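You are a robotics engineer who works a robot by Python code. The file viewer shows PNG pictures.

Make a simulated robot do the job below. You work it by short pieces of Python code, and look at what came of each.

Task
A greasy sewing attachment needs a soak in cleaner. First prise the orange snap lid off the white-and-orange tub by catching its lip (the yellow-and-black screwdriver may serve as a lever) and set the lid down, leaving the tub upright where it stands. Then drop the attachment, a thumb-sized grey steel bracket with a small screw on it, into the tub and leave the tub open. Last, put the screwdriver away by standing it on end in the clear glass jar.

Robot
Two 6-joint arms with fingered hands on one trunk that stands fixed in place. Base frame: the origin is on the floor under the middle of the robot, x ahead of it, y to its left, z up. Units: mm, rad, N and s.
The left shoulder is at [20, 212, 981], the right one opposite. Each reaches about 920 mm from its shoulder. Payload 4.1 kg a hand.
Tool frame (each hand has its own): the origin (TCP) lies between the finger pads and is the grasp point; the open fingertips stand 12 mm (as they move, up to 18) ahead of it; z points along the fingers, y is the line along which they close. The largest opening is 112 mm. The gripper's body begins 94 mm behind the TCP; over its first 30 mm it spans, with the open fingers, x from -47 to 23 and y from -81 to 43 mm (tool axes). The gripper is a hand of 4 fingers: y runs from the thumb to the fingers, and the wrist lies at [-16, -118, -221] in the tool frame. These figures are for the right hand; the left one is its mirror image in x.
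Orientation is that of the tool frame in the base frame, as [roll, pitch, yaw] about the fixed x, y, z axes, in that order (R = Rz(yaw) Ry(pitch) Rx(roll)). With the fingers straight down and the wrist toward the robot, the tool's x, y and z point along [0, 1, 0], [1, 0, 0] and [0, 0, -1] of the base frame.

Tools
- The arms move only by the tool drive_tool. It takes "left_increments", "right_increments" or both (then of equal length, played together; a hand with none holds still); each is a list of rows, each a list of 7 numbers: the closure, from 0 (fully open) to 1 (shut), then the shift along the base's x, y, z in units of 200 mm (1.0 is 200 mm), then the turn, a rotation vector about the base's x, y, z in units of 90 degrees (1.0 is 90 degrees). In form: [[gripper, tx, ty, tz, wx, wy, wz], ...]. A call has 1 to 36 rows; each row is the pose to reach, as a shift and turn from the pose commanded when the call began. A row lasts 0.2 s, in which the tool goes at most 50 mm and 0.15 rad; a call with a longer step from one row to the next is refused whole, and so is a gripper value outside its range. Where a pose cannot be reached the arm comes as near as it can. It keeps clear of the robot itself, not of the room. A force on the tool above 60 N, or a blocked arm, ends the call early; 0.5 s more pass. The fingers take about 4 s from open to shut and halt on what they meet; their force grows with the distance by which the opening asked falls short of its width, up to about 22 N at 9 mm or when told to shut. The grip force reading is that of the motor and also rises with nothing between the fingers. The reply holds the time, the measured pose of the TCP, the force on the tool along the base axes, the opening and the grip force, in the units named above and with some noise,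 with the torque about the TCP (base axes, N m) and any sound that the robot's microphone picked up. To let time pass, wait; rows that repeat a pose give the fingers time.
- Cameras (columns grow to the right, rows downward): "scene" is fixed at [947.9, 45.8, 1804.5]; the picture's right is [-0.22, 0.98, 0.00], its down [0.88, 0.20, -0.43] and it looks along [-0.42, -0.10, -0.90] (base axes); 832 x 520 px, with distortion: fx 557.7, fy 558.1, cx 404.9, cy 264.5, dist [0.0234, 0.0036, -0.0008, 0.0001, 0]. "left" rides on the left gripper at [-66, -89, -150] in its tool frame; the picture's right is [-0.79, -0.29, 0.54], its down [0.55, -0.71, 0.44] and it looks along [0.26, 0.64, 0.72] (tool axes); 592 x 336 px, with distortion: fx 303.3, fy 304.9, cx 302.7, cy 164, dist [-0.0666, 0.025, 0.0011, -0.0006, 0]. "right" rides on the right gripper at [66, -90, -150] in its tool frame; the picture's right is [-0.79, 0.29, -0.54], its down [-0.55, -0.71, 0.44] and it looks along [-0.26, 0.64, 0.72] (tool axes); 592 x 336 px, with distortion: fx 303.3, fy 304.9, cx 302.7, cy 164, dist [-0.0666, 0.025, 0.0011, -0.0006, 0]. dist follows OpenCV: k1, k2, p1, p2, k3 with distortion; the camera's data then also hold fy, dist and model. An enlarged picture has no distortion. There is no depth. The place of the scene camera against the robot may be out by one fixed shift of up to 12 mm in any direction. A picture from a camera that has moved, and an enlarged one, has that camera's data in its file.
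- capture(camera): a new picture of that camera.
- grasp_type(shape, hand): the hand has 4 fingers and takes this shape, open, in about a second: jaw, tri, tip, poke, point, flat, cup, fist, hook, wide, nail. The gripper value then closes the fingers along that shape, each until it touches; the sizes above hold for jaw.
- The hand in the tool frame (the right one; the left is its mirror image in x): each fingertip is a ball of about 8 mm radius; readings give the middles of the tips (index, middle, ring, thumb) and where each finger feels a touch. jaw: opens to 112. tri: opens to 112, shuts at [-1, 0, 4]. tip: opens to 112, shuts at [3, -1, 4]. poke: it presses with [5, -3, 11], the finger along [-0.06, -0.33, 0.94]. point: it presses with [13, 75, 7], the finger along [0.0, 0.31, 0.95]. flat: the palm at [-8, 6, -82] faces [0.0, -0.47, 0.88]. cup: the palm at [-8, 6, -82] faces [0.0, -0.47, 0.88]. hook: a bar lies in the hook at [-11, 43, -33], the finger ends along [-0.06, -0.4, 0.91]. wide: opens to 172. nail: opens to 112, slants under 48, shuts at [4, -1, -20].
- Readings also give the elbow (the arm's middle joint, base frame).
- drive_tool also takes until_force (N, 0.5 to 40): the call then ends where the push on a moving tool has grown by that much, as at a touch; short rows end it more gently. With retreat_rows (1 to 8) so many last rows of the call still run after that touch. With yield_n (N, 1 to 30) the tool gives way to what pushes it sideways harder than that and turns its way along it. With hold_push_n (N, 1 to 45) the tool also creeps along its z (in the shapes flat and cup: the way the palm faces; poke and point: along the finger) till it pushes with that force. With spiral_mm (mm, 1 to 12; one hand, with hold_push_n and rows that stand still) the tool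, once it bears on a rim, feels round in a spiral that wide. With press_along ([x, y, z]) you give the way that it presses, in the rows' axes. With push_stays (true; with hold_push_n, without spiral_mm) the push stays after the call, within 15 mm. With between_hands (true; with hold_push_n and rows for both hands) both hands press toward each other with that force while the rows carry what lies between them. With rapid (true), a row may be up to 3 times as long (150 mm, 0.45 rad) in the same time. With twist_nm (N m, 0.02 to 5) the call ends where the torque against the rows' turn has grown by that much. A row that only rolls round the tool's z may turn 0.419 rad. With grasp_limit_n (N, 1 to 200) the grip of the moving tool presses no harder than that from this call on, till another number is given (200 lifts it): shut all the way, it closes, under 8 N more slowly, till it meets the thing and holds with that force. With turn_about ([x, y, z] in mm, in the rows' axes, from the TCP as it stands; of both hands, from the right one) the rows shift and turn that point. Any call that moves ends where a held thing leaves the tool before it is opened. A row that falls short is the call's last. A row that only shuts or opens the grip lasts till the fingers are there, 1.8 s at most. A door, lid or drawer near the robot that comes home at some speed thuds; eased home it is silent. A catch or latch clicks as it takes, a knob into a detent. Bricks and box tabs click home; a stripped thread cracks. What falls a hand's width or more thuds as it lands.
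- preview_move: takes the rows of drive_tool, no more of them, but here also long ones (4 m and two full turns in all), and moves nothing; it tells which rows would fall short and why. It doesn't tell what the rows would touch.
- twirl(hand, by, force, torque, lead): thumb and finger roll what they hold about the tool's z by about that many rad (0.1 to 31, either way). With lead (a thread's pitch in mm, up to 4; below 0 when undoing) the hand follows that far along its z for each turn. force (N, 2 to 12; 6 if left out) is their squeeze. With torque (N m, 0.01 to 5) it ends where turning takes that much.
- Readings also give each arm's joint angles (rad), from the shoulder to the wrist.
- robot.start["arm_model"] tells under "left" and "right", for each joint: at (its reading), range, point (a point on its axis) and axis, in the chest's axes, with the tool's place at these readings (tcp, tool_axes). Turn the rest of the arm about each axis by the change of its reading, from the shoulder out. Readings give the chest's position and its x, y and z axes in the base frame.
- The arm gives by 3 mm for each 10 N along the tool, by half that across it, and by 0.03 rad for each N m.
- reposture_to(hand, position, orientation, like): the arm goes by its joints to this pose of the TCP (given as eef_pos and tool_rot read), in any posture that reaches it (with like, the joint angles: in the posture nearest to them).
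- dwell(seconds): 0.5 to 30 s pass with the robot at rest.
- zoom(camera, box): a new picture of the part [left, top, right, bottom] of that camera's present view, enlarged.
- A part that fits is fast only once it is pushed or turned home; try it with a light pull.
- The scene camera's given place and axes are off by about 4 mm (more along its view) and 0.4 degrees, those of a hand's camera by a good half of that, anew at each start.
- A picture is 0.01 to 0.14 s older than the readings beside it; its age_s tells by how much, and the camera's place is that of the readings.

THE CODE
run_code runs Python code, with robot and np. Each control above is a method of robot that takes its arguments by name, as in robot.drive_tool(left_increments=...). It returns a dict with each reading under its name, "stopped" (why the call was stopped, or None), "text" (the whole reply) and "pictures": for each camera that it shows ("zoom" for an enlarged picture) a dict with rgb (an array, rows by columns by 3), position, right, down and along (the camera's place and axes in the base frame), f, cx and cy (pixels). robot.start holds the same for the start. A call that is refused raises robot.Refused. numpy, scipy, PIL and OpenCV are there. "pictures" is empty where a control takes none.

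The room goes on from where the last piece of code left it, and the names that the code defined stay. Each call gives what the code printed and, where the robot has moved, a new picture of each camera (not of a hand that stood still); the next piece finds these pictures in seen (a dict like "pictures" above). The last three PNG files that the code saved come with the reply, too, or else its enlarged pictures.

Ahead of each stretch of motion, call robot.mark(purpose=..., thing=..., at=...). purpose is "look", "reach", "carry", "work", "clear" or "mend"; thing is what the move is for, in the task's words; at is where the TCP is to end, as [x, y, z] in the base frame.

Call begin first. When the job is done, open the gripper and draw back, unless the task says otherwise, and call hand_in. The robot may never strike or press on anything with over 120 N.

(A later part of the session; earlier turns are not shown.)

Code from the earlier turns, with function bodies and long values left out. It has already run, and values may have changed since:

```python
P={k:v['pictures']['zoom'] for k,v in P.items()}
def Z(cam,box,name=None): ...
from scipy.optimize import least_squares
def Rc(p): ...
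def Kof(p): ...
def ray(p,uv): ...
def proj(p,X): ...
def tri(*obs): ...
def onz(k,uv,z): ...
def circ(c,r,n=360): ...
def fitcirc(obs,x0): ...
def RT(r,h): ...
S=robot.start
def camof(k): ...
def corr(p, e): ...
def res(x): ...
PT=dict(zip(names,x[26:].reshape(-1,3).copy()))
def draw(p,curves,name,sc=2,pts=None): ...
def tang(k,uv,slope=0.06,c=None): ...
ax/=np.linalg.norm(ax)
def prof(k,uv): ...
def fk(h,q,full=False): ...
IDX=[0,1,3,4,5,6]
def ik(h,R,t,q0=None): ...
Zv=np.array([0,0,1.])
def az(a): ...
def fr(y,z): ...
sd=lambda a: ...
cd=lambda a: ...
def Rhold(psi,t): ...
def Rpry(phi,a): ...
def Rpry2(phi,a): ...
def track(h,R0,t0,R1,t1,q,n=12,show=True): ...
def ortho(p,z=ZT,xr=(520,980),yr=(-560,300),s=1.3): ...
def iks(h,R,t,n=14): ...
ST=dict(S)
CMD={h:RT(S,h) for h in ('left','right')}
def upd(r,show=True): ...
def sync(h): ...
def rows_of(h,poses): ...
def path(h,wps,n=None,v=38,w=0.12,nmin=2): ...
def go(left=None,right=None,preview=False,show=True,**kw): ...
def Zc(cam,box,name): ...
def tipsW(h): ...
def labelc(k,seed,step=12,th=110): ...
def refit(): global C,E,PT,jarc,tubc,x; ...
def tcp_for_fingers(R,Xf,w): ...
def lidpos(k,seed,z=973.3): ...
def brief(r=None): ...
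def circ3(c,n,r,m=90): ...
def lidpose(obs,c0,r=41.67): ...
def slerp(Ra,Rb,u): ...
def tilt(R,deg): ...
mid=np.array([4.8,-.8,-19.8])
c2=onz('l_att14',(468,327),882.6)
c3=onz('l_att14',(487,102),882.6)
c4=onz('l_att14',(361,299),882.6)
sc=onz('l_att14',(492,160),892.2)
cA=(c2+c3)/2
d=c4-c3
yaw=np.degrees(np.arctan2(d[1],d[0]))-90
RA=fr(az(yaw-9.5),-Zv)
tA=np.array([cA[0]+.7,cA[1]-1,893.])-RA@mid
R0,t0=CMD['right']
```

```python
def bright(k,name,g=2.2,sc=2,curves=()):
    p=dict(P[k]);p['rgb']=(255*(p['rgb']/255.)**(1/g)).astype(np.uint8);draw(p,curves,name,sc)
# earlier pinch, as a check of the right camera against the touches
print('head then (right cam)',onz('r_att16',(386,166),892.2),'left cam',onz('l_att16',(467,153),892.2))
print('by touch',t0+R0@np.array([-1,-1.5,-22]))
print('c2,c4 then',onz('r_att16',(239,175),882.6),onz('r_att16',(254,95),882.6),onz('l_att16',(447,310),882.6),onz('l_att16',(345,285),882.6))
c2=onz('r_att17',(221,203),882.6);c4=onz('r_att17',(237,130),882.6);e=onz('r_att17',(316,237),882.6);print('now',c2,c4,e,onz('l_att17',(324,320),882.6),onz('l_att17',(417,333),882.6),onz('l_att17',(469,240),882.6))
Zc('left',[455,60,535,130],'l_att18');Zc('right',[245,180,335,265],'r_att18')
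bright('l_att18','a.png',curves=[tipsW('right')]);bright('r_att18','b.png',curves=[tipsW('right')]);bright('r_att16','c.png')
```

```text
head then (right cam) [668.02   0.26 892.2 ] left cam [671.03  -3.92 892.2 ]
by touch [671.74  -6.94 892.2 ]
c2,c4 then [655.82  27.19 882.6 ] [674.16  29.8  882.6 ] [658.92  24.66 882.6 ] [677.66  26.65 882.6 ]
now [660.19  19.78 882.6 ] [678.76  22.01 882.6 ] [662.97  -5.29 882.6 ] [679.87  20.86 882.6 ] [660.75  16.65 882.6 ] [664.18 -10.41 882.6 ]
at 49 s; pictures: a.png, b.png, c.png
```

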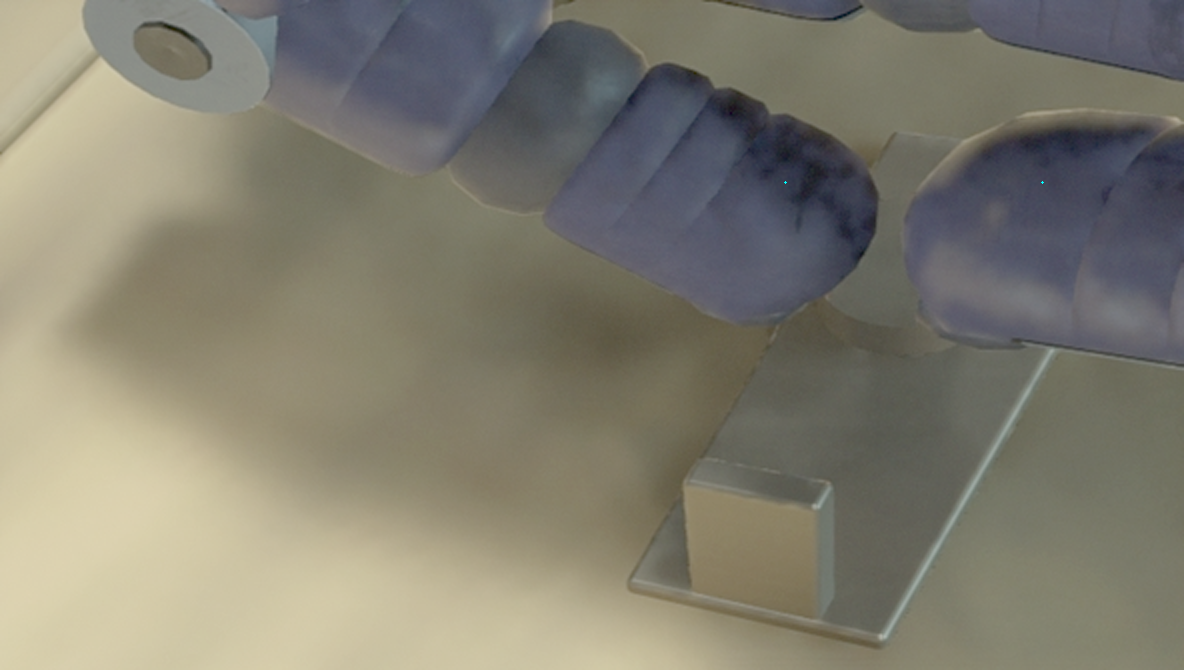

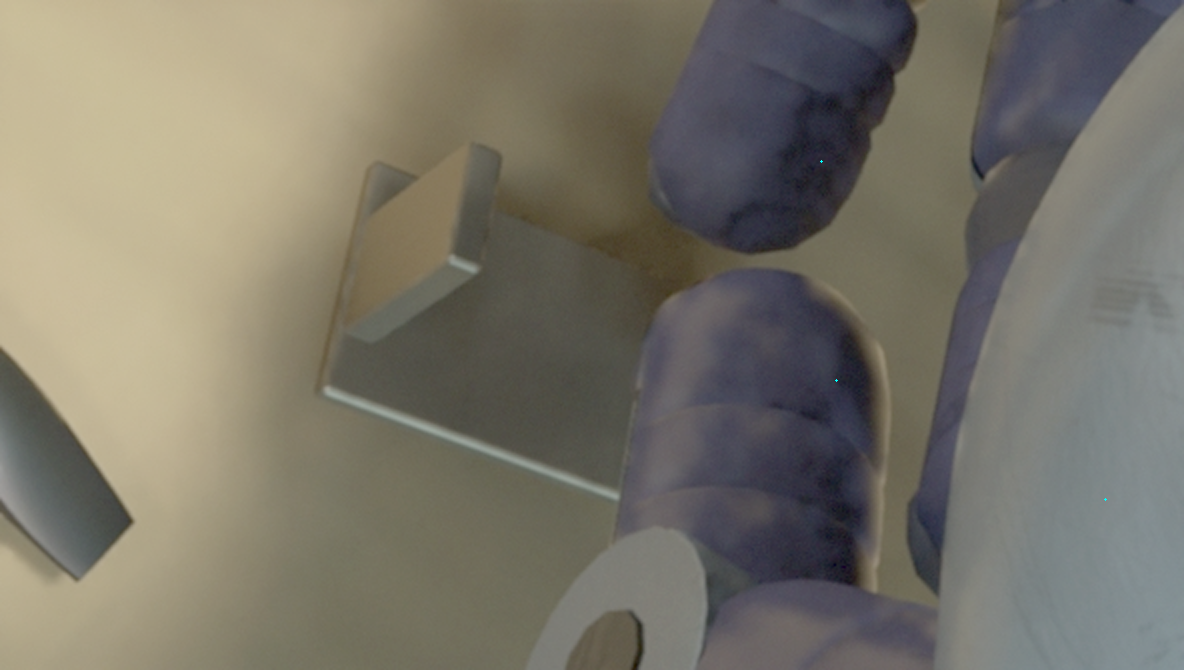

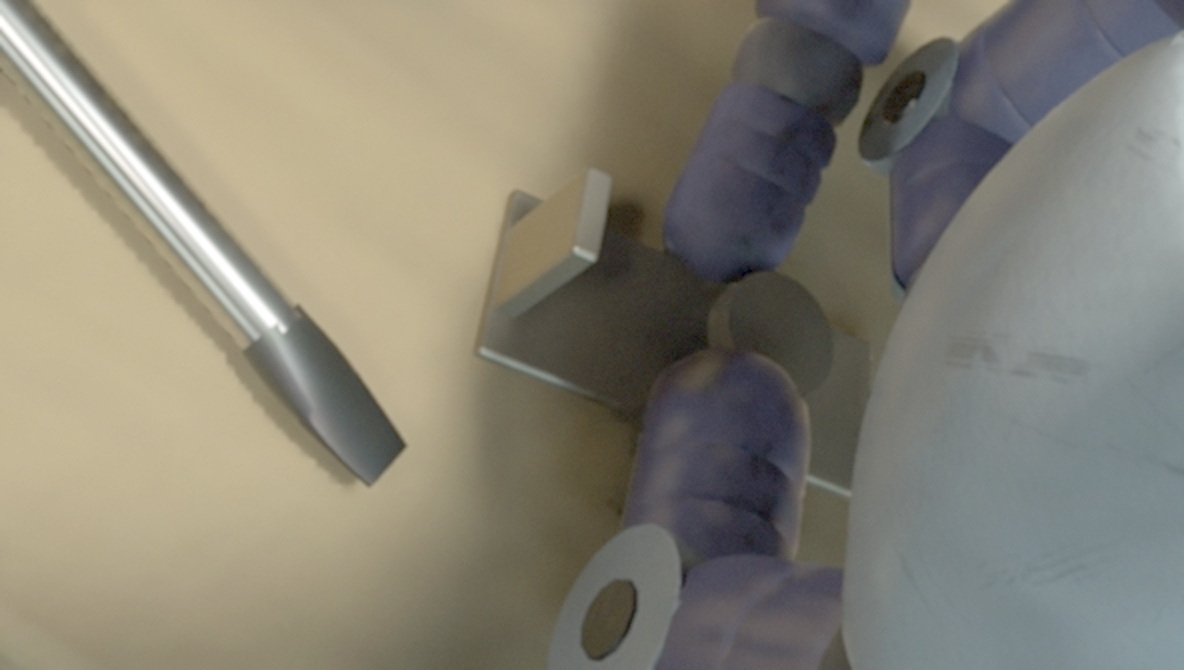

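```python
def tipshift(k,uvs,Xs):
    ds=[]
    for uv,X in zip(uvs,Xs):
        o,d=ray(P[k],uv);ds.append((X-o)-d*((X-o)@d))
    print(np.array(ds));return np.mean(ds,0)
T=tipsW('right')
dl=tipshift('l_att18',[(384,110),(510,114)],T[[0,3]]);dr=tipshift('r_att18',[(376,75),(380,194)],T[[0,3]])
T16=np.array([[8.1,11.4,-18.9],[0.9,-14.8,-21.1]])@R0.T+t0
dr16=tipshift('r_att16',[(366,107),(364,213)],T16)
def sh(k,d): q=dict(P[k]);q['position']=q['position']+d;return q
print('head then',onz(sh('r_att16',dr16),(390,165),892.2),onz(sh('l_att16',dl),(467,153),892.2),'tips',T16)
def head_from(c4,yaw): return c4-az(yaw)*9.5-az(yaw+90)*29.7
print('then from c4',head_from(onz(sh('r_att16',dr16),(256,96),882.6),7),head_from(onz(sh('l_att16',dl),(345,285),882.6),7))
c4r=onz(sh('r_att18',dr),(187,82),882.6);c2r=onz(sh('r_att18',dr),(162,195),882.6);er=onz(sh('r_att18',dr),(308,248),882.6)
c4l=onz(sh('l_att18',dl),(315,290),882.6);c3l=onz(sh('l_att18',dl),(446,66),882.6);d=c4l-c3l;yaw=np.degrees(np.arctan2(d[1],d[0]))-90
print(yaw,np.linalg.norm(d),'now',head_from(c4r,yaw),head_from(c4l,yaw))
print('head size',np.linalg.norm(onz('s_att',(352,278),892.2)-onz('s_att',(433,278),892.2)))
for uv in ((295,156),(295,182)):
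    zs=np.arange(880,900,.1);r=np.array([np.hypot(*(onz('l_att3',uv,z)-PT['att_screw'])[:2]) for z in zs]);i=np.argmin(r);print(uv,zs[i+np.argmin(abs(r[i:]-6.9))])
```

```text
[[ 0.14 -2.48  1.7 ]
 [ 0.14 -2.88  2.01]]
[[ 0.39 -4.32  2.51]
 [ 1.5  -3.93  3.05]]
[[ 1.71 -3.8   3.26]
 [ 0.7  -4.72  3.03]]
head then [672.05  -6.75 892.2 ] [671.81  -7.78 892.2 ] tips [[685.38   1.03 889.13]
 [658.66  -3.92 891.25]]
then from c4 [671.66  -6.61 882.6 ] [672.65  -7.58 882.6 ]
6.68164366836875 49.120142331612065 now [675.49 -13.81 882.6 ] [674.93 -13.6  882.6 ]
head size 13.867207241500811
(295, 156) 893.8000000000031
(295, 182) 889.1000000000021
at 49 s; pictures: none, as the robot has not moved
```

```python
sync('right');RA=CMD['right'][0];mid=np.array([4.7,-1.2,-20])
tA=np.array([675.2,-13.7,891.])-RA@mid
robot.mark(purpose='mend',thing='sewing attachment',at=[float(a) for a in tA])
t0=CMD['right'][1]
go(right=[(RA,t0+(tA-t0)*np.array([u,u,w]),g) for u,w,g in ((.3,.05,.92),(.6,.2,.85),(.85,.4,.78),(1,.7,.75),(1,1,.75))],show=False);brief()
T=tipsW('right');print(T,(T[0]+T[3])/2)
Zc('left',[430,55,540,140],'l_att19');Zc('right',[220,150,350,280],'r_att19');bright('l_att19','a.png',curves=[T-dl]);bright('r_att19','b.png',curves=[T-dr16])
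```

```text
t 50.9 stopped: None
  left [699.9, 177.3, 986.1] F [-0.3, 0.6, 1.2] T [-0.01, 0.02, 0.0] w 137.8 grip 0.1
  right [676.3, -17.5, 870.7] F [0.4, 0.0, -1.1] T [0.04, 0.06, 0.04] w 27.5 grip 0.0
   left_fingertips: [[-12.9, 76.0, -3.8], [11.1, 75.8, -4.2], [36.2, 77.7, -7.3], [0.4, -77.6, -5.9]]
   right_fingertips: [[8.4, 20.4, -19.2], [-10.6, -16.1, -35.2], [-27.2, -21.5, -46.1], [1.0, -22.0, -21.2]]
[[697.33 -10.8  889.89]
 [659.35 -26.59 905.92]
 [652.56 -42.64 916.87]
 [654.46 -14.58 891.88]] [675.89 -12.69 890.89]
at 51 s; pictures: scene, right, a.png, b.png
```

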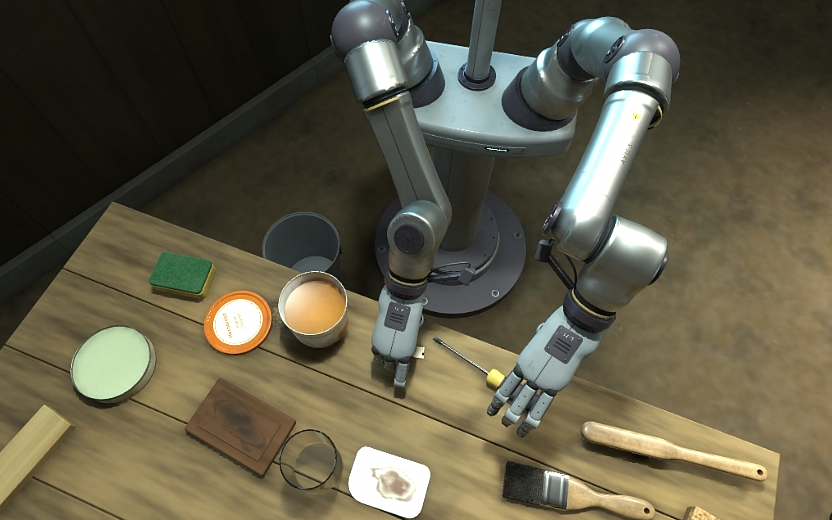

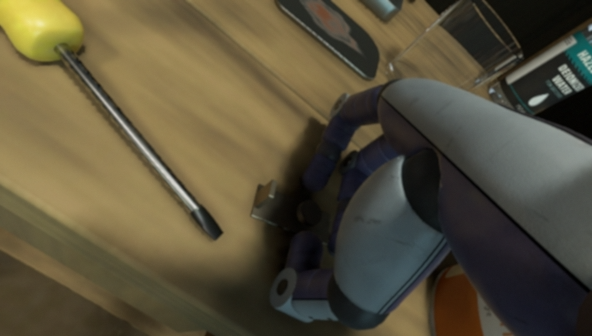

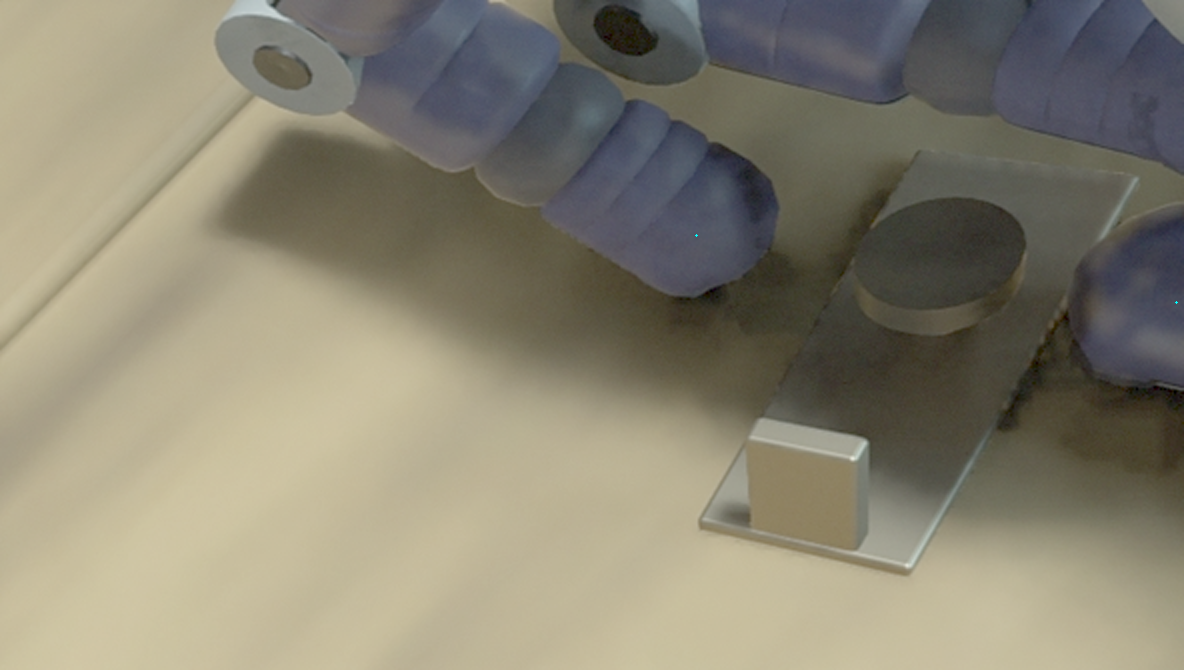

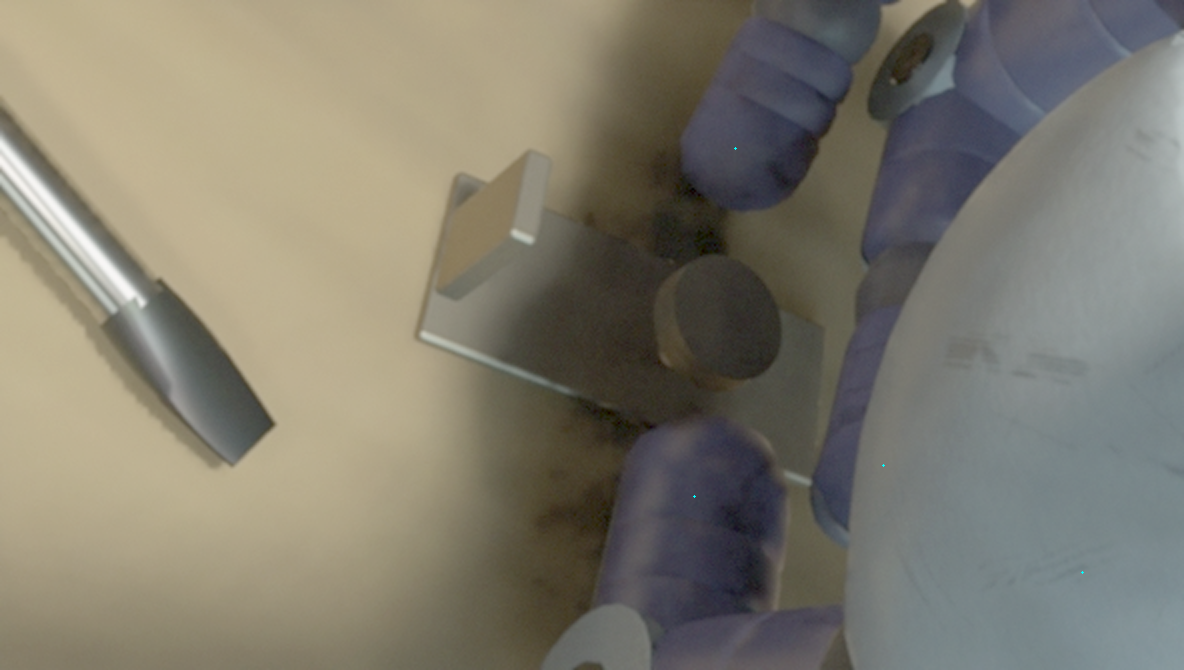

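```python
go(right=[(RA,tA-Zv*1.2,.75)]*2+[(RA,tA-Zv*1.2,1.0)],hold_push_n=3,grasp_limit_n=6,show=False);brief()
print(ST.get('right_touch'))
Zc('left',[430,55,540,140],'l_att20');Zc('right',[220,150,350,280],'r_att20');bright('l_att20','a.png',sc=1);bright('r_att20','b.png',sc=1)
```

```text
t 52.8 stopped: None
  left [699.8, 177.3, 986.2] F [-0.9, -0.3, 0.3] T [0.01, -0.01, -0.02] w 137.8 grip 0.0
  right [675.6, -17.2, 867.7] F [1.7, 0.1, 3.7] T [0.03, 0.0, 0.02] w 12.4 grip 6.4
   left_mean force: [0.19, -0.07, -0.02]
   left_fingertips: [[-12.9, 76.0, -3.8], [11.1, 75.8, -4.2], [36.2, 77.7, -7.3], [0.4, -77.6, -5.9]]
   right_mean force: [0.54, 0.07, 2.85]
   right_fingertips: [[8.5, 12.1, -20.5], [-10.1, -19.8, -44.3], [-26.8, -23.2, -55.4], [1.1, -15.6, -22.3]]
   right_touch: [[5.6, 7.1, -12.5], -, -, [2.9, -9.3, -18.8]]
[[5.6, 7.1, -12.5], None, None, [2.9, -9.3, -18.8]]
at 53 s; pictures: scene, right, a.png, b.png
```

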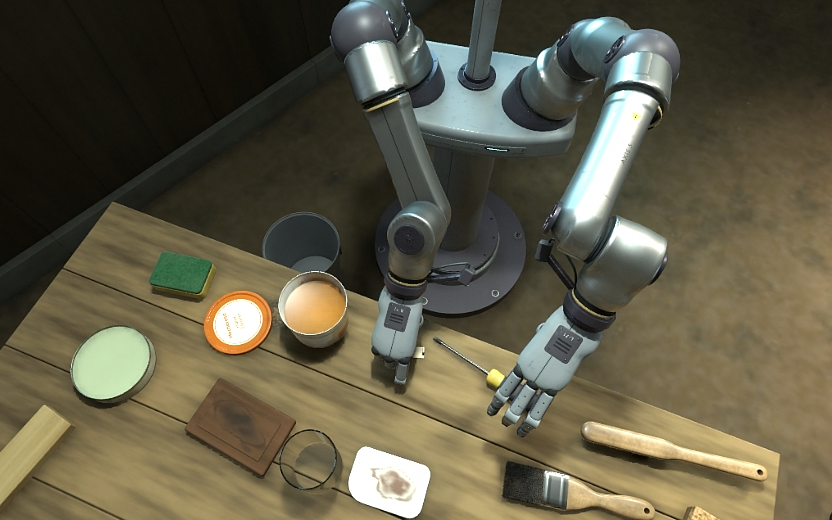

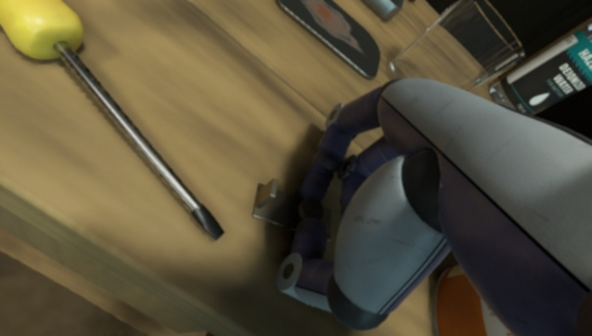

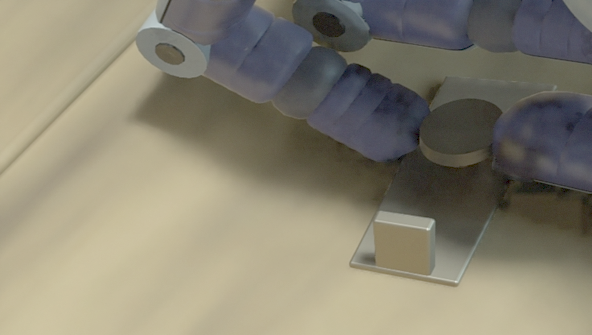

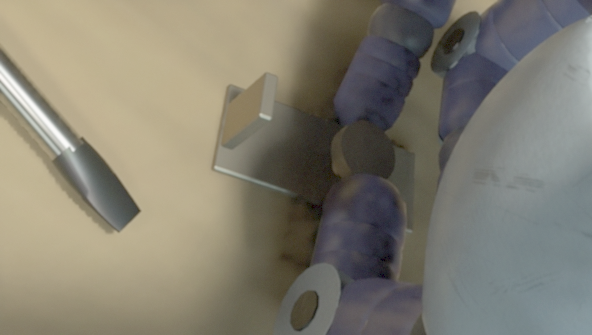

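```python
R0,t0=CMD['right']
robot.mark(purpose='carry',thing='sewing attachment',at=[654.,-176.,958.])
go(right=[(R0,t0+Zv*d,1.0) for d in (4,10,18,26)],show=False);brief()
Zc('left',[440,25,560,125],'l_att21');Zc('right',[220,150,350,280],'r_att21');bright('l_att21','a.png',sc=1);bright('r_att21','b.png',sc=1)
print(fitcirc([('s17',[(420,77),(245,235),(566,215),(393,373),(300,123),(520,116),(510,330),(283,325)])]*1,[654,-168,970,54])[0],[onz('s17',uv,970.5) for uv in [(420,77),(245,235),(566,215),(393,373)]])
```

```text
t 54.0 stopped: None
  left [699.9, 177.3, 986.1] F [0.0, 0.1, 0.1] T [0.0, 0.02, 0.0] w 137.8 grip 0.1
  right [676.6, -17.0, 894.3] F [0.0, -0.2, -0.8] T [-0.01, 0.04, 0.0] w 11.7 grip 3.5
   left_fingertips: [[-12.9, 76.0, -3.8], [11.1, 75.8, -4.2], [36.2, 77.7, -7.3], [0.4, -77.6, -5.9]]
   right_fingertips: [[8.0, 11.0, -19.9], [-10.7, -18.4, -47.1], [-26.7, -23.9, -58.1], [1.0, -15.4, -20.9]]
   right_touch: [[5.5, 6.6, -16.0], -, -, [3.3, -9.1, -20.0]]
[ 942.46   46.51 1800.84    0.  ] [array([ 600.48, -178.4 ,  970.5 ]), array([ 669.87, -219.28,  970.5 ]), array([ 639.12, -115.43,  970.5 ]), array([ 705.7, -156.4,  970.5])]
at 54 s; pictures: scene, right, a.png, b.png
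```

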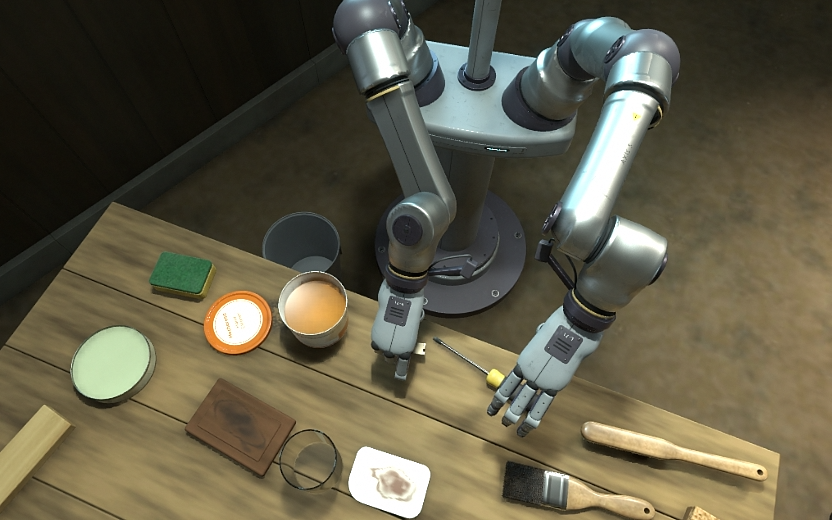

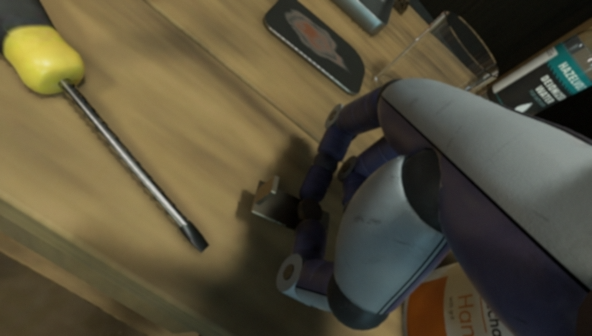

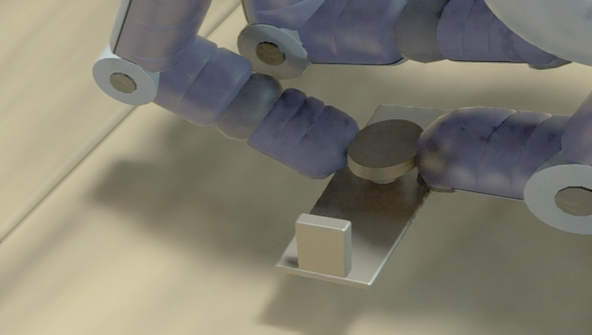

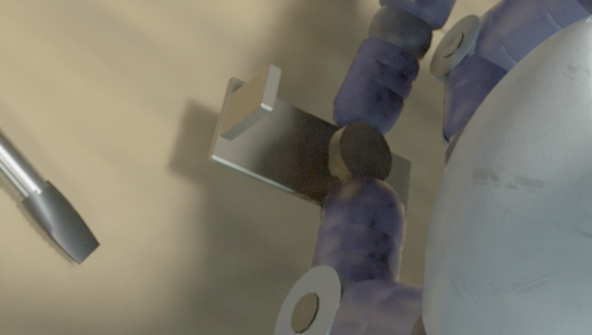

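```python
R0,t0=CMD['right'];tT=np.array([654,-172,987.])-R0@mid;print(tT)
robot.mark(purpose='carry',thing='sewing attachment',at=[float(a) for a in tT])
go(right=path('right',[(R0,np.array([673,-36,962.]),1),(R0,np.array([665,-95,990.]),1),(R0,np.array([657,-160,982.]),1),(R0,tT,1)],v=24),show=False);brief()
Zc('scene',[240,220,400,365],'s22');
```

```text
[ 654.83 -176.81  967.01]
t 56.7 stopped: None
  left [699.8, 177.2, 986.2] F [-1.5, -0.6, 0.1] T [0.03, 0.0, 0.0] w 137.8 grip 0.0
  right [655.1, -177.0, 967.3] F [0.0, -0.4, -0.1] T [0.04, 0.02, 0.0] w 11.7 grip 2.7
   left_fingertips: [[-12.9, 76.0, -3.8], [11.1, 75.8, -4.2], [36.2, 77.7, -7.3], [0.4, -77.6, -5.9]]
   right_fingertips: [[8.0, 11.0, -19.9], [-11.1, -19.3, -45.7], [-26.8, -22.7, -54.8], [1.0, -15.4, -20.9]]
   right_touch: [[5.7, 7.5, -15.9], -, -, [2.3, -9.5, -20.3]]
at 57 s; pictures: scene, right, 125_zoom.png
```

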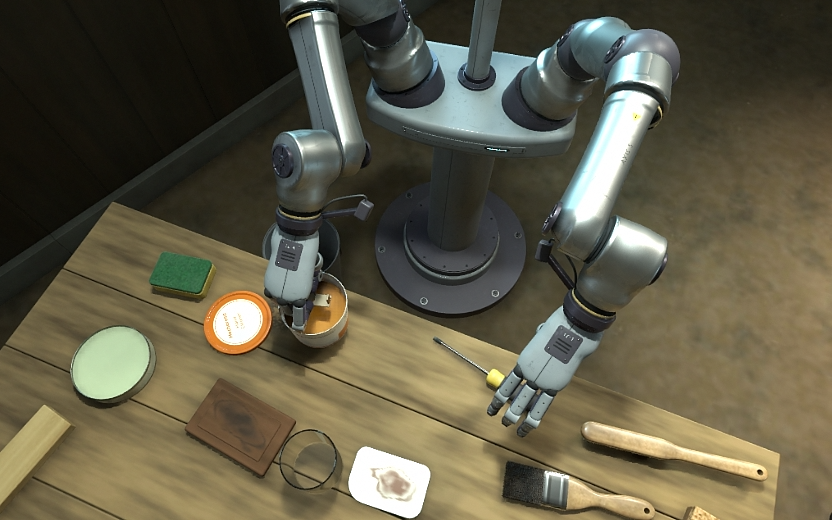

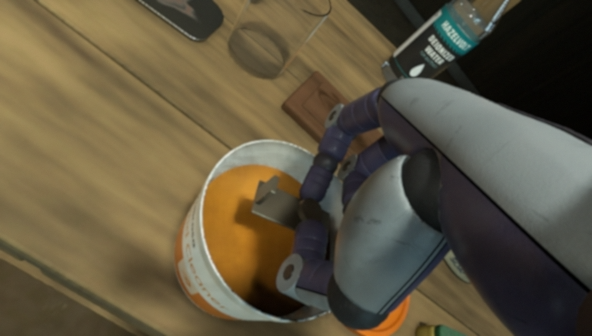

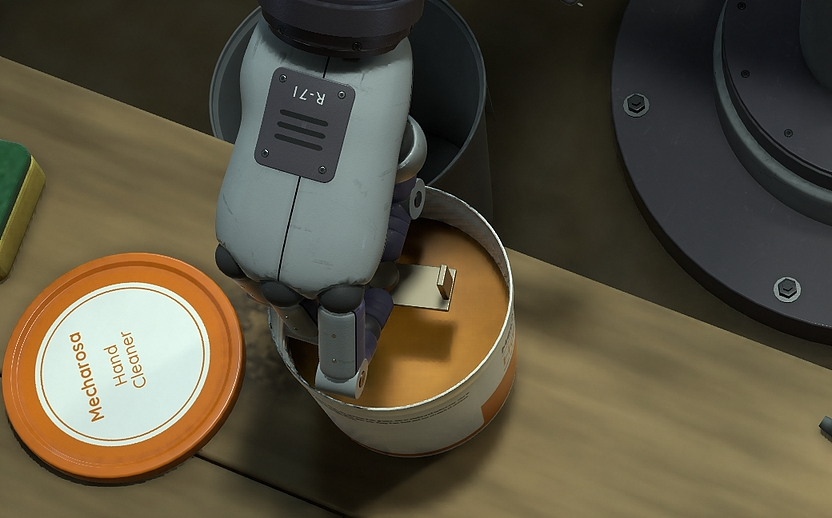

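```python
robot.mark(purpose='clear',thing='sewing attachment',at=[680.,-330.,1050.])
go(right=[(R0,tT,.72)],show=False);brief()
Zc('right',[170,130,360,330],'r_drop')
def campose(h,R,t):
    Rs,ts=RT(S,h);p=dict(P[h]);M=R@Rs.T;p['position']=t+M@(p['position']-ts)
    for k in ('right','down','along'): p[k]=M@p[k]
    return p
RK=tilt(fr(az(0),-Zv),15);tK=np.array([680,-330,1050.])
print(proj(campose('right',RK,tK),[[883,-104,880],[883,-104,980],[860,-85,1090]]),ik('right',RK,tK,ST['right_joint angles']))
if not ST['stopped']:
    go(right=path('right',[(slerp(R0,RK,.2),tT+[2,-18,42],.6),(RK,tK,.2)],n=8),show=False);brief()
Zc('scene',[255,255,375,365],'s23');Zc('left',[290,135,555,300],'l_sd23');
```

```text
t 58.2 stopped: None
  left [699.9, 177.3, 986.1] F [-0.1, -0.7, -0.5] T [-0.01, -0.04, 0.02] w 137.8 grip 0.1
  right [654.7, -174.9, 966.5] F [0.5, -0.3, 0.2] T [0.03, -0.03, 0.0] w 32.0 grip 0.1
   left_mean force: [-0.01, -0.09, 0.12]
   left_fingertips: [[-12.9, 76.0, -3.8], [11.1, 75.8, -4.2], [36.2, 77.7, -7.3], [0.4, -77.6, -5.9]]
   right_mean force: [0.13, 0.04, -0.03]
   right_fingertips: [[9.9, 23.2, -20.2], [-10.7, -16.5, -36.1], [-26.5, -21.5, -44.5], [0.5, -24.0, -20.2]]
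[[ 107.17   85.65]
 [ 129.56   18.63]
 [ 130.61 -102.47]] (array([-0.01,  0.46,  0.  ,  1.5 , -0.75,  0.33,  0.45]), np.float64(2.845333196545713e-13))
t 60.3 stopped: None
  left [699.9, 177.4, 986.1] F [0.2, -0.2, -0.8] T [0.0, 0.01, 0.0] w 137.8 grip 0.1
  right [683.0, -328.6, 1049.6] F [-0.1, 0.1, 0.3] T [0.0, 0.0, 0.03] w 88.5 grip 0.1
   left_fingertips: [[-12.9, 76.0, -3.8], [11.1, 75.8, -4.2], [36.2, 77.7, -7.3], [0.4, -77.6, -5.9]]
   right_fingertips: [[11.5, 52.0, 4.3], [-11.6, -15.0, -35.2], [-26.8, -20.4, -44.5], [0.8, -52.5, 3.2]]
at 60 s; pictures: scene, right, 128_zoom.png, 130_zoom.png, 131_zoom.png
```

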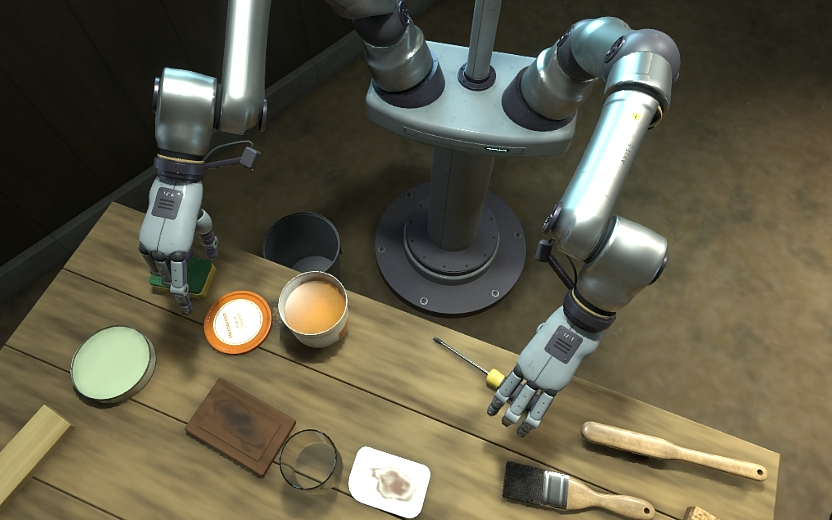

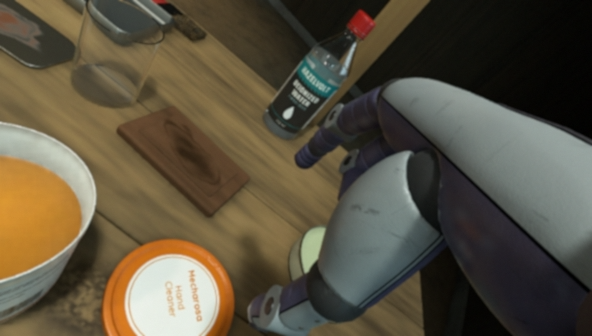

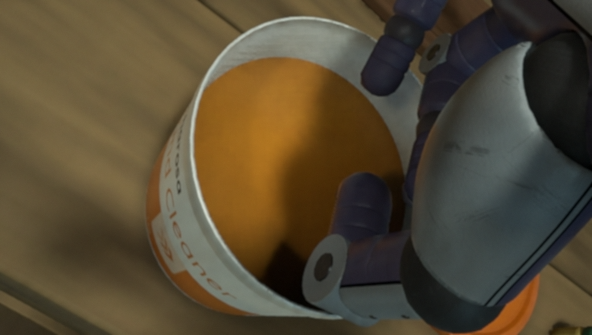

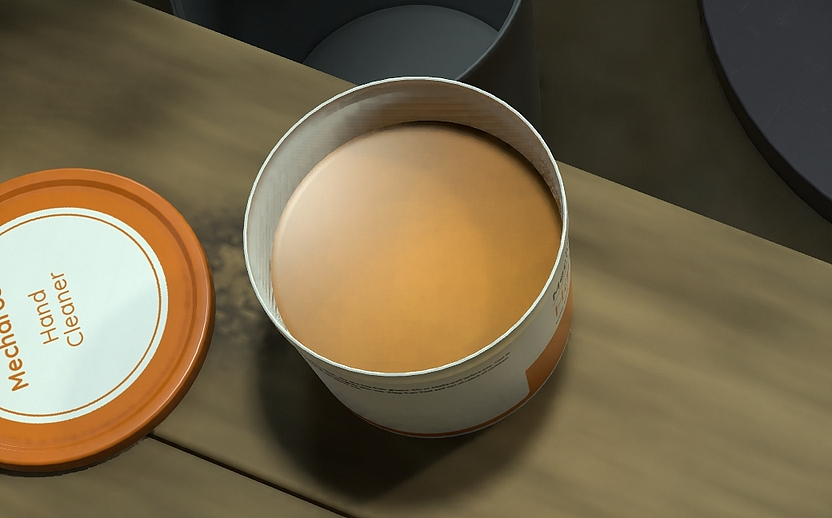

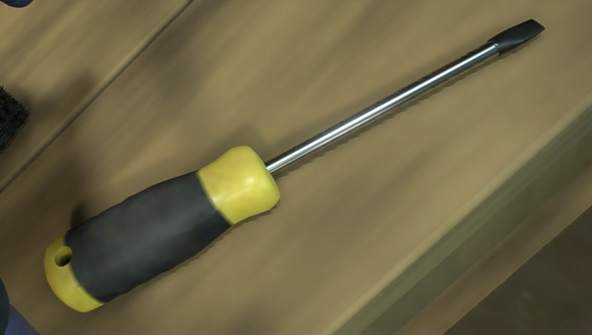

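```python
pairs=[('s_sd',(487,265),(452,323)),('s_sd',(545,293),(500,373)),('s_sd',(600,328),(555,408)),('s_sd',(657,363),(609,444)),('s_sd',(193,103),(185,115)),('s_sd',(156,78),(147,91)),
('l_sd23',(196,171),(232,226)),('l_sd23',(66,233),(106,303)),('l_sd23',(140,192),(181,266)),('l_sd23',(488,41),(498,55)),('l_sd23',(532,18),(545,29))]
def fitaxis(pairs,a0,b0):
    pl=[]
    for k,u,v in pairs:
        p=P[k] if isinstance(k,str) else k;o,d1=ray(p,u);_,d2=ray(p,v);d=d1+d2;pl.append((o,d/np.linalg.norm(d)))
    u0=(b0-a0)/np.linalg.norm(b0-a0)
    def f(v):
        a,b=v[:3],v[3:];u=(b-a)/np.linalg.norm(b-a)
        return [(o-a)@np.cross(u,d)/np.linalg.norm(np.cross(u,d)) for o,d in pl]+[(a-a0)@u0,(b-b0)@u0]
    s=least_squares(f,np.r_[a0,b0]);a,b=s.x[:3],s.x[3:];return a,(b-a)/np.linalg.norm(b-a),s.fun.round(1)
sa,su,rr=fitaxis(pairs,PT['tip'],PT['tip']+ax*200);print(sa,su,rr,np.degrees(np.arctan2(su[1],su[0])),sa+su*162,sa+su*200)
Jc=np.array([883,-104,0.]);ZF=885;ZR=980.5
def jarpose(la,lean,psi,up=0,L=162,gap=0):
    u=az(la)*sd(lean)+Zv*cd(lean);rim=Jc+az(la)*(37.3-2.4-gap)+Zv*ZR;tip=rim-u*(ZR-ZF)/cd(lean)
    z=az(psi)-u*(u@az(psi));z/=np.linalg.norm(z);R=np.c_[u,np.cross(z,u),z];return R,tip+u*(L+up),tip
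for la in (110,130,160):
  for psi in (0,8,16):
    o=[]
    for up,gap in ((0,0),(0,12),(112,15)):
        R,t,tip=jarpose(la,8,psi,up,gap=gap);q,e=ik('left',R,t,[-0.38,1.28,0,0.94,-0.48,-0.74,-1.55]);o.append(f'{q[IDX]} {e:.0f}')
    print(la,psi,*o)
```

```text
[641.77  30.39 887.02] [0.4  0.92 0.05] [ 0.5 -0.6 -0.1  0.3  0.1 -0.1 -0.2 -0.1  0.3 -0.   0.   0.  -0. ] 66.58762901154523 [706.05 178.84 895.76] [721.12 213.66 897.81]
110 0 [-0.34  1.27  0.84 -0.64 -0.52 -1.23] 0 [-0.35  1.31  0.75 -0.67 -0.48 -1.19] 0 [-0.36  1.22  0.62 -1.03 -0.33 -0.8 ] 0
110 8 [-0.4   1.27  0.78 -0.25 -0.42 -1.57] 0 [-0.42  1.32  0.67 -0.25 -0.37 -1.56] 0 [-0.45  1.25  0.5  -0.45 -0.12 -1.34] 0
110 16 [-0.46  1.32  0.58  0.29 -0.31 -2.06] 0 [-0.46  1.4   0.37  0.51 -0.18 -2.29] 0 [-0.44  1.19  0.4   1.21 -0.06 -3.  ] 21
130 0 [-0.36  1.23  0.94 -0.54 -0.59 -1.37] 0 [-0.36  1.28  0.83 -0.58 -0.54 -1.33] 0 [-0.4   1.15  0.78 -0.74 -0.37 -1.13] 0
130 8 [-0.42  1.24  0.88 -0.18 -0.51 -1.67] 0 [-0.43  1.29  0.76 -0.19 -0.45 -1.66] 0 [-0.48  1.18  0.64 -0.17 -0.21 -1.66] 0
130 16 [-0.47  1.28  0.73  0.23 -0.44 -2.03] 0 [-0.48  1.35  0.57  0.3  -0.36 -2.11] 0 [-0.47  1.2   0.39  1.17 -0.09 -3.  ] 8
160 0 [-0.39  1.21  0.99 -0.47 -0.6  -1.51] 0 [-0.39  1.27  0.88 -0.52 -0.55 -1.46] 0 [-0.44  1.12  0.84 -0.61 -0.38 -1.33] 0
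160 8 [-0.46  1.23  0.92 -0.12 -0.55 -1.8 ] 0 [-0.45  1.29  0.8  -0.14 -0.49 -1.77] 0 [-0.51  1.16  0.7  -0.04 -0.25 -1.86] 0
160 16 [-0.51  1.28  0.78  0.25 -0.51 -2.12] 0 [-0.5   1.34  0.63  0.28 -0.42 -2.16] 0 [-0.51  1.22  0.4   1.1  -0.13 -3.  ] 2
at 60 s; pictures: none, as the robot has not moved
```

```python
RS=fr(az(-23.4),-Zv);tS=np.array([706,178.8,898.])
sync('left')
robot.mark(purpose='reach',thing='yellow-and-black screwdriver',at=[float(a) for a in tS])
pl=path('left',[(RS,tS,.68)],n=9);pl=[(R,t,g) for (R,t,_),g in zip(pl,np.linspace(.26,.68,9))]
go(left=pl,show=False);brief();print(tipsW('left'))
Zc('left',[230,110,520,300],'l_sd24');draw(P['l_sd24'],[tipsW('left'),np.array([sa+su*s for s in range(0,215,5)])],'a.png')
```

```text
t 62.6 stopped: None
  left [703.8, 179.5, 896.1] F [-0.2, 0.7, -0.8] T [0.0, -0.01, 0.0] w 63.7 grip 0.1
  right [683.0, -328.4, 1049.6] F [-0.3, -0.8, 0.5] T [0.02, 0.0, -0.01] w 89.8 grip 0.1
   left_fingertips: [[-9.4, 36.1, 5.4], [11.1, 39.6, 4.2], [31.6, 37.7, -0.7], [0.2, -40.4, 4.3]]
   right_fingertips: [[11.2, 51.1, 4.7], [-11.6, -15.0, -35.2], [-26.8, -20.4, -44.5], [0.0, -54.2, 3.1]]
[[733.1  156.45 890.53]
 [744.51 173.83 891.72]
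 [751.   193.37 896.63]
 [666.84 195.86 891.99]]
at 63 s; pictures: scene, left, a.png
```

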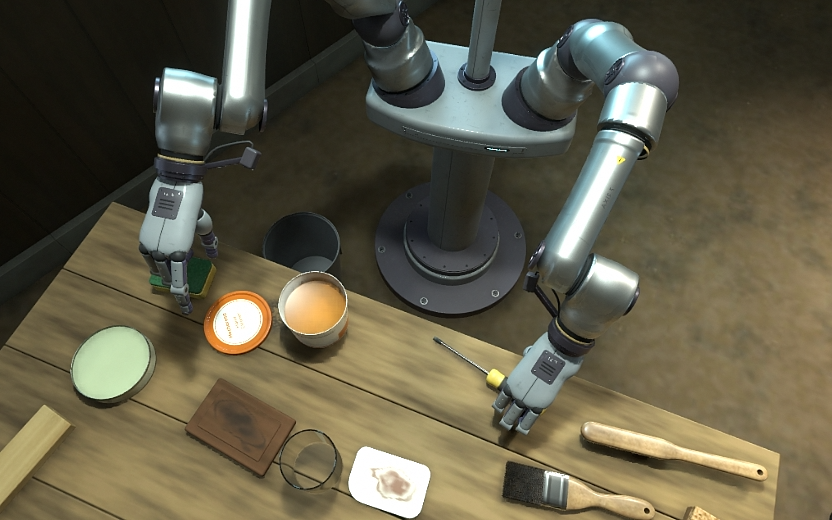

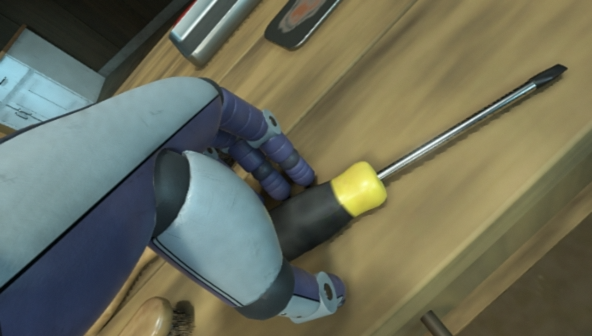

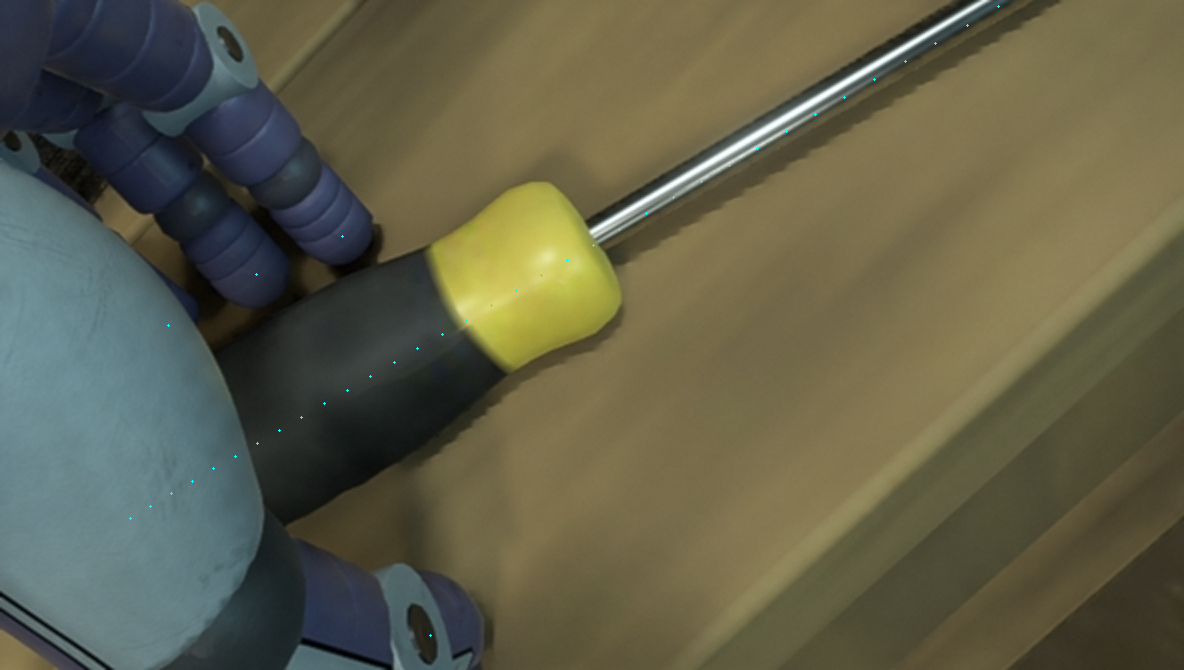

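```python
tS1=tS+az(-23.4)*2.5+Zv*2
go(left=[(RS,tS1,.74),(RS,tS1,1.0)],grasp_limit_n=16,show=False);brief()
if not ST['stopped'] and 24<ST['left_width']<36:
    robot.mark(purpose='carry',thing='yellow-and-black screwdriver',at=[872.,-62.,1046.])
    go(left=path('left',[(RS,tS1+Zv*40,1),(RS,np.array([712,150,1050.]),1)],n=8),show=False);brief()
Zc('left',[260,50,580,270],'l_sd25');Zc('scene',[400,220,580,400],'s25');
```

```text
t 64.8 stopped: None
  left [706.2, 178.3, 898.3] F [0.7, -0.7, -0.3] T [0.02, -0.01, -0.03] w 25.8 grip 16.0
  right [683.0, -328.4, 1049.6] F [-0.5, -0.2, 0.0] T [-0.02, 0.03, -0.01] w 89.8 grip 0.0
   left_fingertips: [[-8.2, 17.7, 4.1], [11.4, 17.1, 3.8], [30.0, 14.8, 0.8], [-1.0, -26.3, 2.7]]
   left_touch: [[-7.2, 12.8, 2.9], [10.5, 10.9, 3.5], [28.3, 9.7, -0.1], [0.7, -19.3, 4.6]]
   right_fingertips: [[11.2, 51.1, 4.7], [-11.6, -15.0, -35.2], [-26.8, -20.4, -44.5], [0.0, -54.2, 3.1]]
t 67.0 stopped: None
  left [713.4, 151.3, 1049.2] F [0.8, 0.4, -0.4] T [0.03, -0.03, 0.01] w 25.1 grip 15.9
  right [683.0, -328.5, 1049.6] F [-1.1, -0.8, -0.3] T [-0.03, 0.01, -0.03] w 89.8 grip 0.1
   left_fingertips: [[-8.3, 17.2, 4.2], [11.4, 17.1, 3.8], [30.0, 15.1, 0.4], [-1.0, -26.3, 2.7]]
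   left_touch: [[-7.6, 12.1, 2.8], [9.5, 11.3, 3.0], [27.8, 10.0, -0.4], [-0.5, -20.4, 3.9]]
   right_fingertips: [[11.2, 51.1, 4.7], [-11.6, -15.0, -35.2], [-26.8, -20.4, -44.5], [0.0, -54.2, 3.1]]
at 67 s; pictures: scene, left, 138_zoom.png, 139_zoom.png
```

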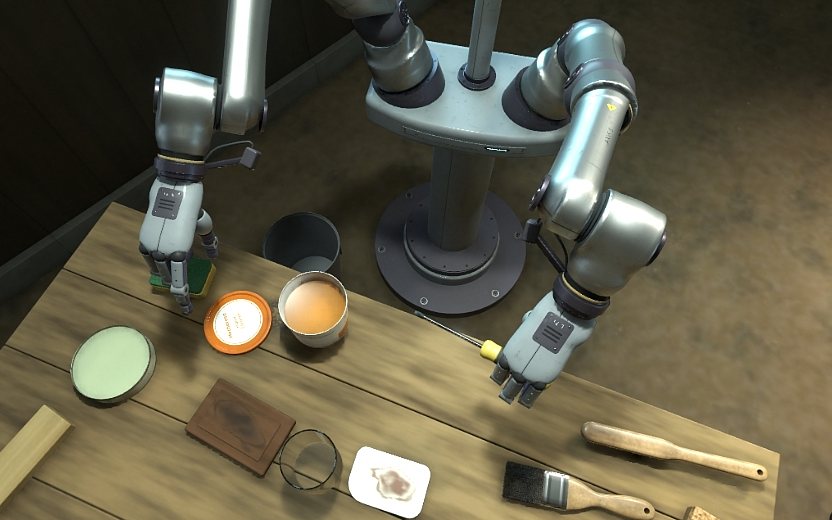

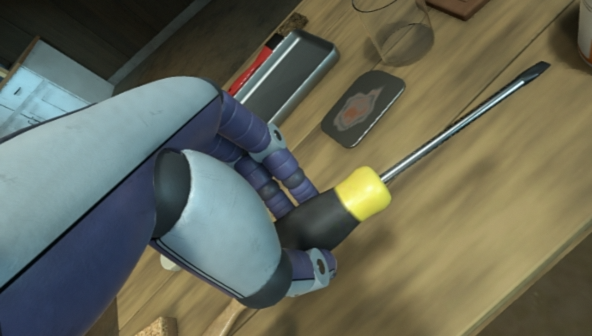

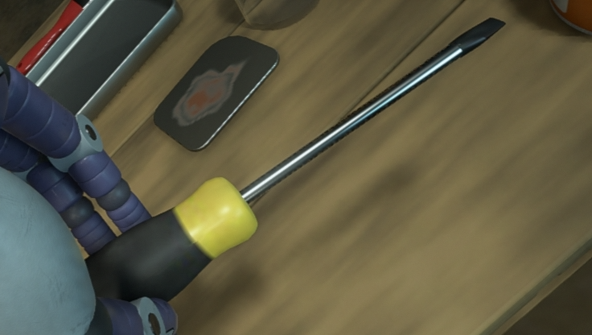

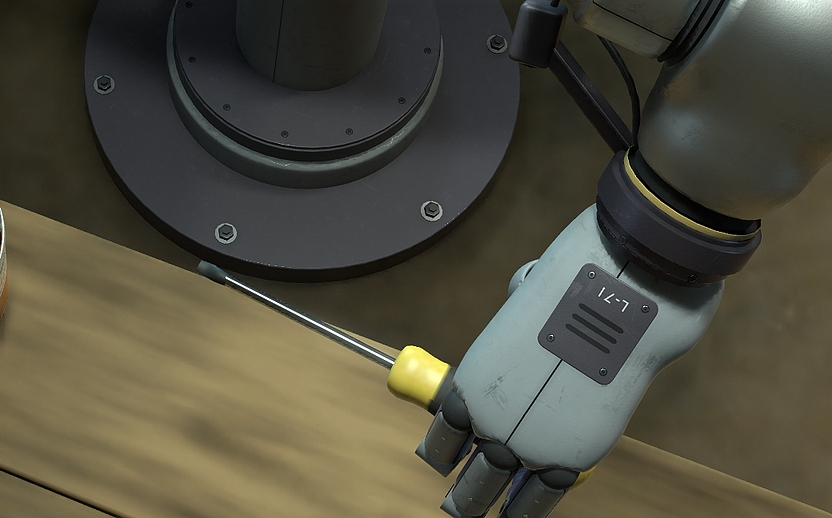

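```python
Rl,tl=RT(ST,'left')
tp,e1=tri(('s25',(201,267)),('l_sd25',(498,21)));nk,e2=tri(('s25',(395,363)),('l_sd25',(245,196)));print(e1,e2)
tipT=Rl.T@(tp-tl);nkT=Rl.T@(nk-tl);uT=(nkT-tipT)/np.linalg.norm(nkT-tipT);print(tipT,nkT,uT,np.linalg.norm(nkT-tipT),tipT+uT*162)
def sdpose(tip,u,psi):
    A=np.c_[uT,np.cross([0,0,1],uT)/np.linalg.norm(np.cross([0,0,1],uT))];A=np.c_[A,np.cross(A[:,0],A[:,1])]
    b=np.cross(az(psi),u);b/=np.linalg.norm(b);B=np.c_[u,b,np.cross(u,b)];R=B@A.T;return R,tip-R@tipT
LA=108;LEAN=8;PS=0;uW=az(LA)*sd(LEAN)+Zv*cd(LEAN)
tipF=jarpose(LA,LEAN,PS)[2];print('tip final',tipF)
tipU=tipF+uW*122-az(LA)*14
RU,tU=sdpose(tipU,uW,PS);qU,e=ik('left',RU,tU,[-0.36,1.22,0,0.62,-1.03,-0.33,-0.8]);print(tU,qU,e)
print(ik('left',*sdpose(tipF,uW,PS),qU))
q0=np.array(ST['left_joint angles'])
for u in np.linspace(0,1,11):
    R,t,Jt=fk('left',q0+(qU-q0)*u,True);X=t+R@tipT;print(t,X,np.hypot(*(X-Jc)[:2]).round(),Jt[5])
```

```text
[0.11 0.11] [0.7 0.7]
[-160.58   11.59   11.91] [-54.16  -0.56   2.09] [ 0.99 -0.11 -0.09] 107.55632755550897 [-0.3  -6.71 -2.89]
tip final [876.36 -83.57 885.  ]
[ 871.34  -66.02 1166.52] [-0.31  1.25  0.    0.47 -1.83 -0.3  -0.04] 12.445974345553182
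(array([-0.34,  1.27,  0.  ,  0.75, -0.94, -0.34, -0.97]), np.float64(3.3240597198524533e-13))
[ 712.33  149.87 1049.41] [ 658.94   -1.98 1037.1 ] 246.0 [ 611.04  211.37 1271.25]
[ 751.5   171.09 1056.64] [ 708.15   20.18 1019.13] 214.0 [ 616.14  201.99 1266.35]
[ 786.96  185.78 1072.46] [ 752.99   40.31 1011.25] 194.0 [ 620.89  190.92 1261.26]
[ 818.05  191.08 1094.75] [ 792.61   54.83 1011.98] 183.0 [ 625.24  178.18 1255.71]
[ 844.1   184.95 1120.57] [ 826.22   60.96 1018.75] 174.0 [ 629.15  163.86 1249.43]
[ 864.44  166.43 1146.47] [ 853.05   57.04 1028.29] 164.0 [ 632.57  148.09 1242.15]
[ 878.38  135.77 1168.79] [ 872.41   42.78 1036.96] 147.0 [ 635.43  131.05 1233.65]
[ 885.33   94.45 1184.05] [ 883.73   19.24 1041.22] 123.0 [ 637.66  112.95 1223.72]
[ 884.83   45.07 1189.35] [ 886.62  -11.26 1038.07] 93.0 [ 639.2    94.04 1212.22]
[ 876.64   -8.91 1182.6 ] [ 881.    -45.38 1025.4 ] 59.0 [ 639.98   74.61 1199.02]
[ 860.83  -63.4  1162.83] [ 867.14  -79.13 1002.29] 29.0 [ 639.93   54.95 1184.05]
at 67 s; pictures: none, as the robot has not moved
```

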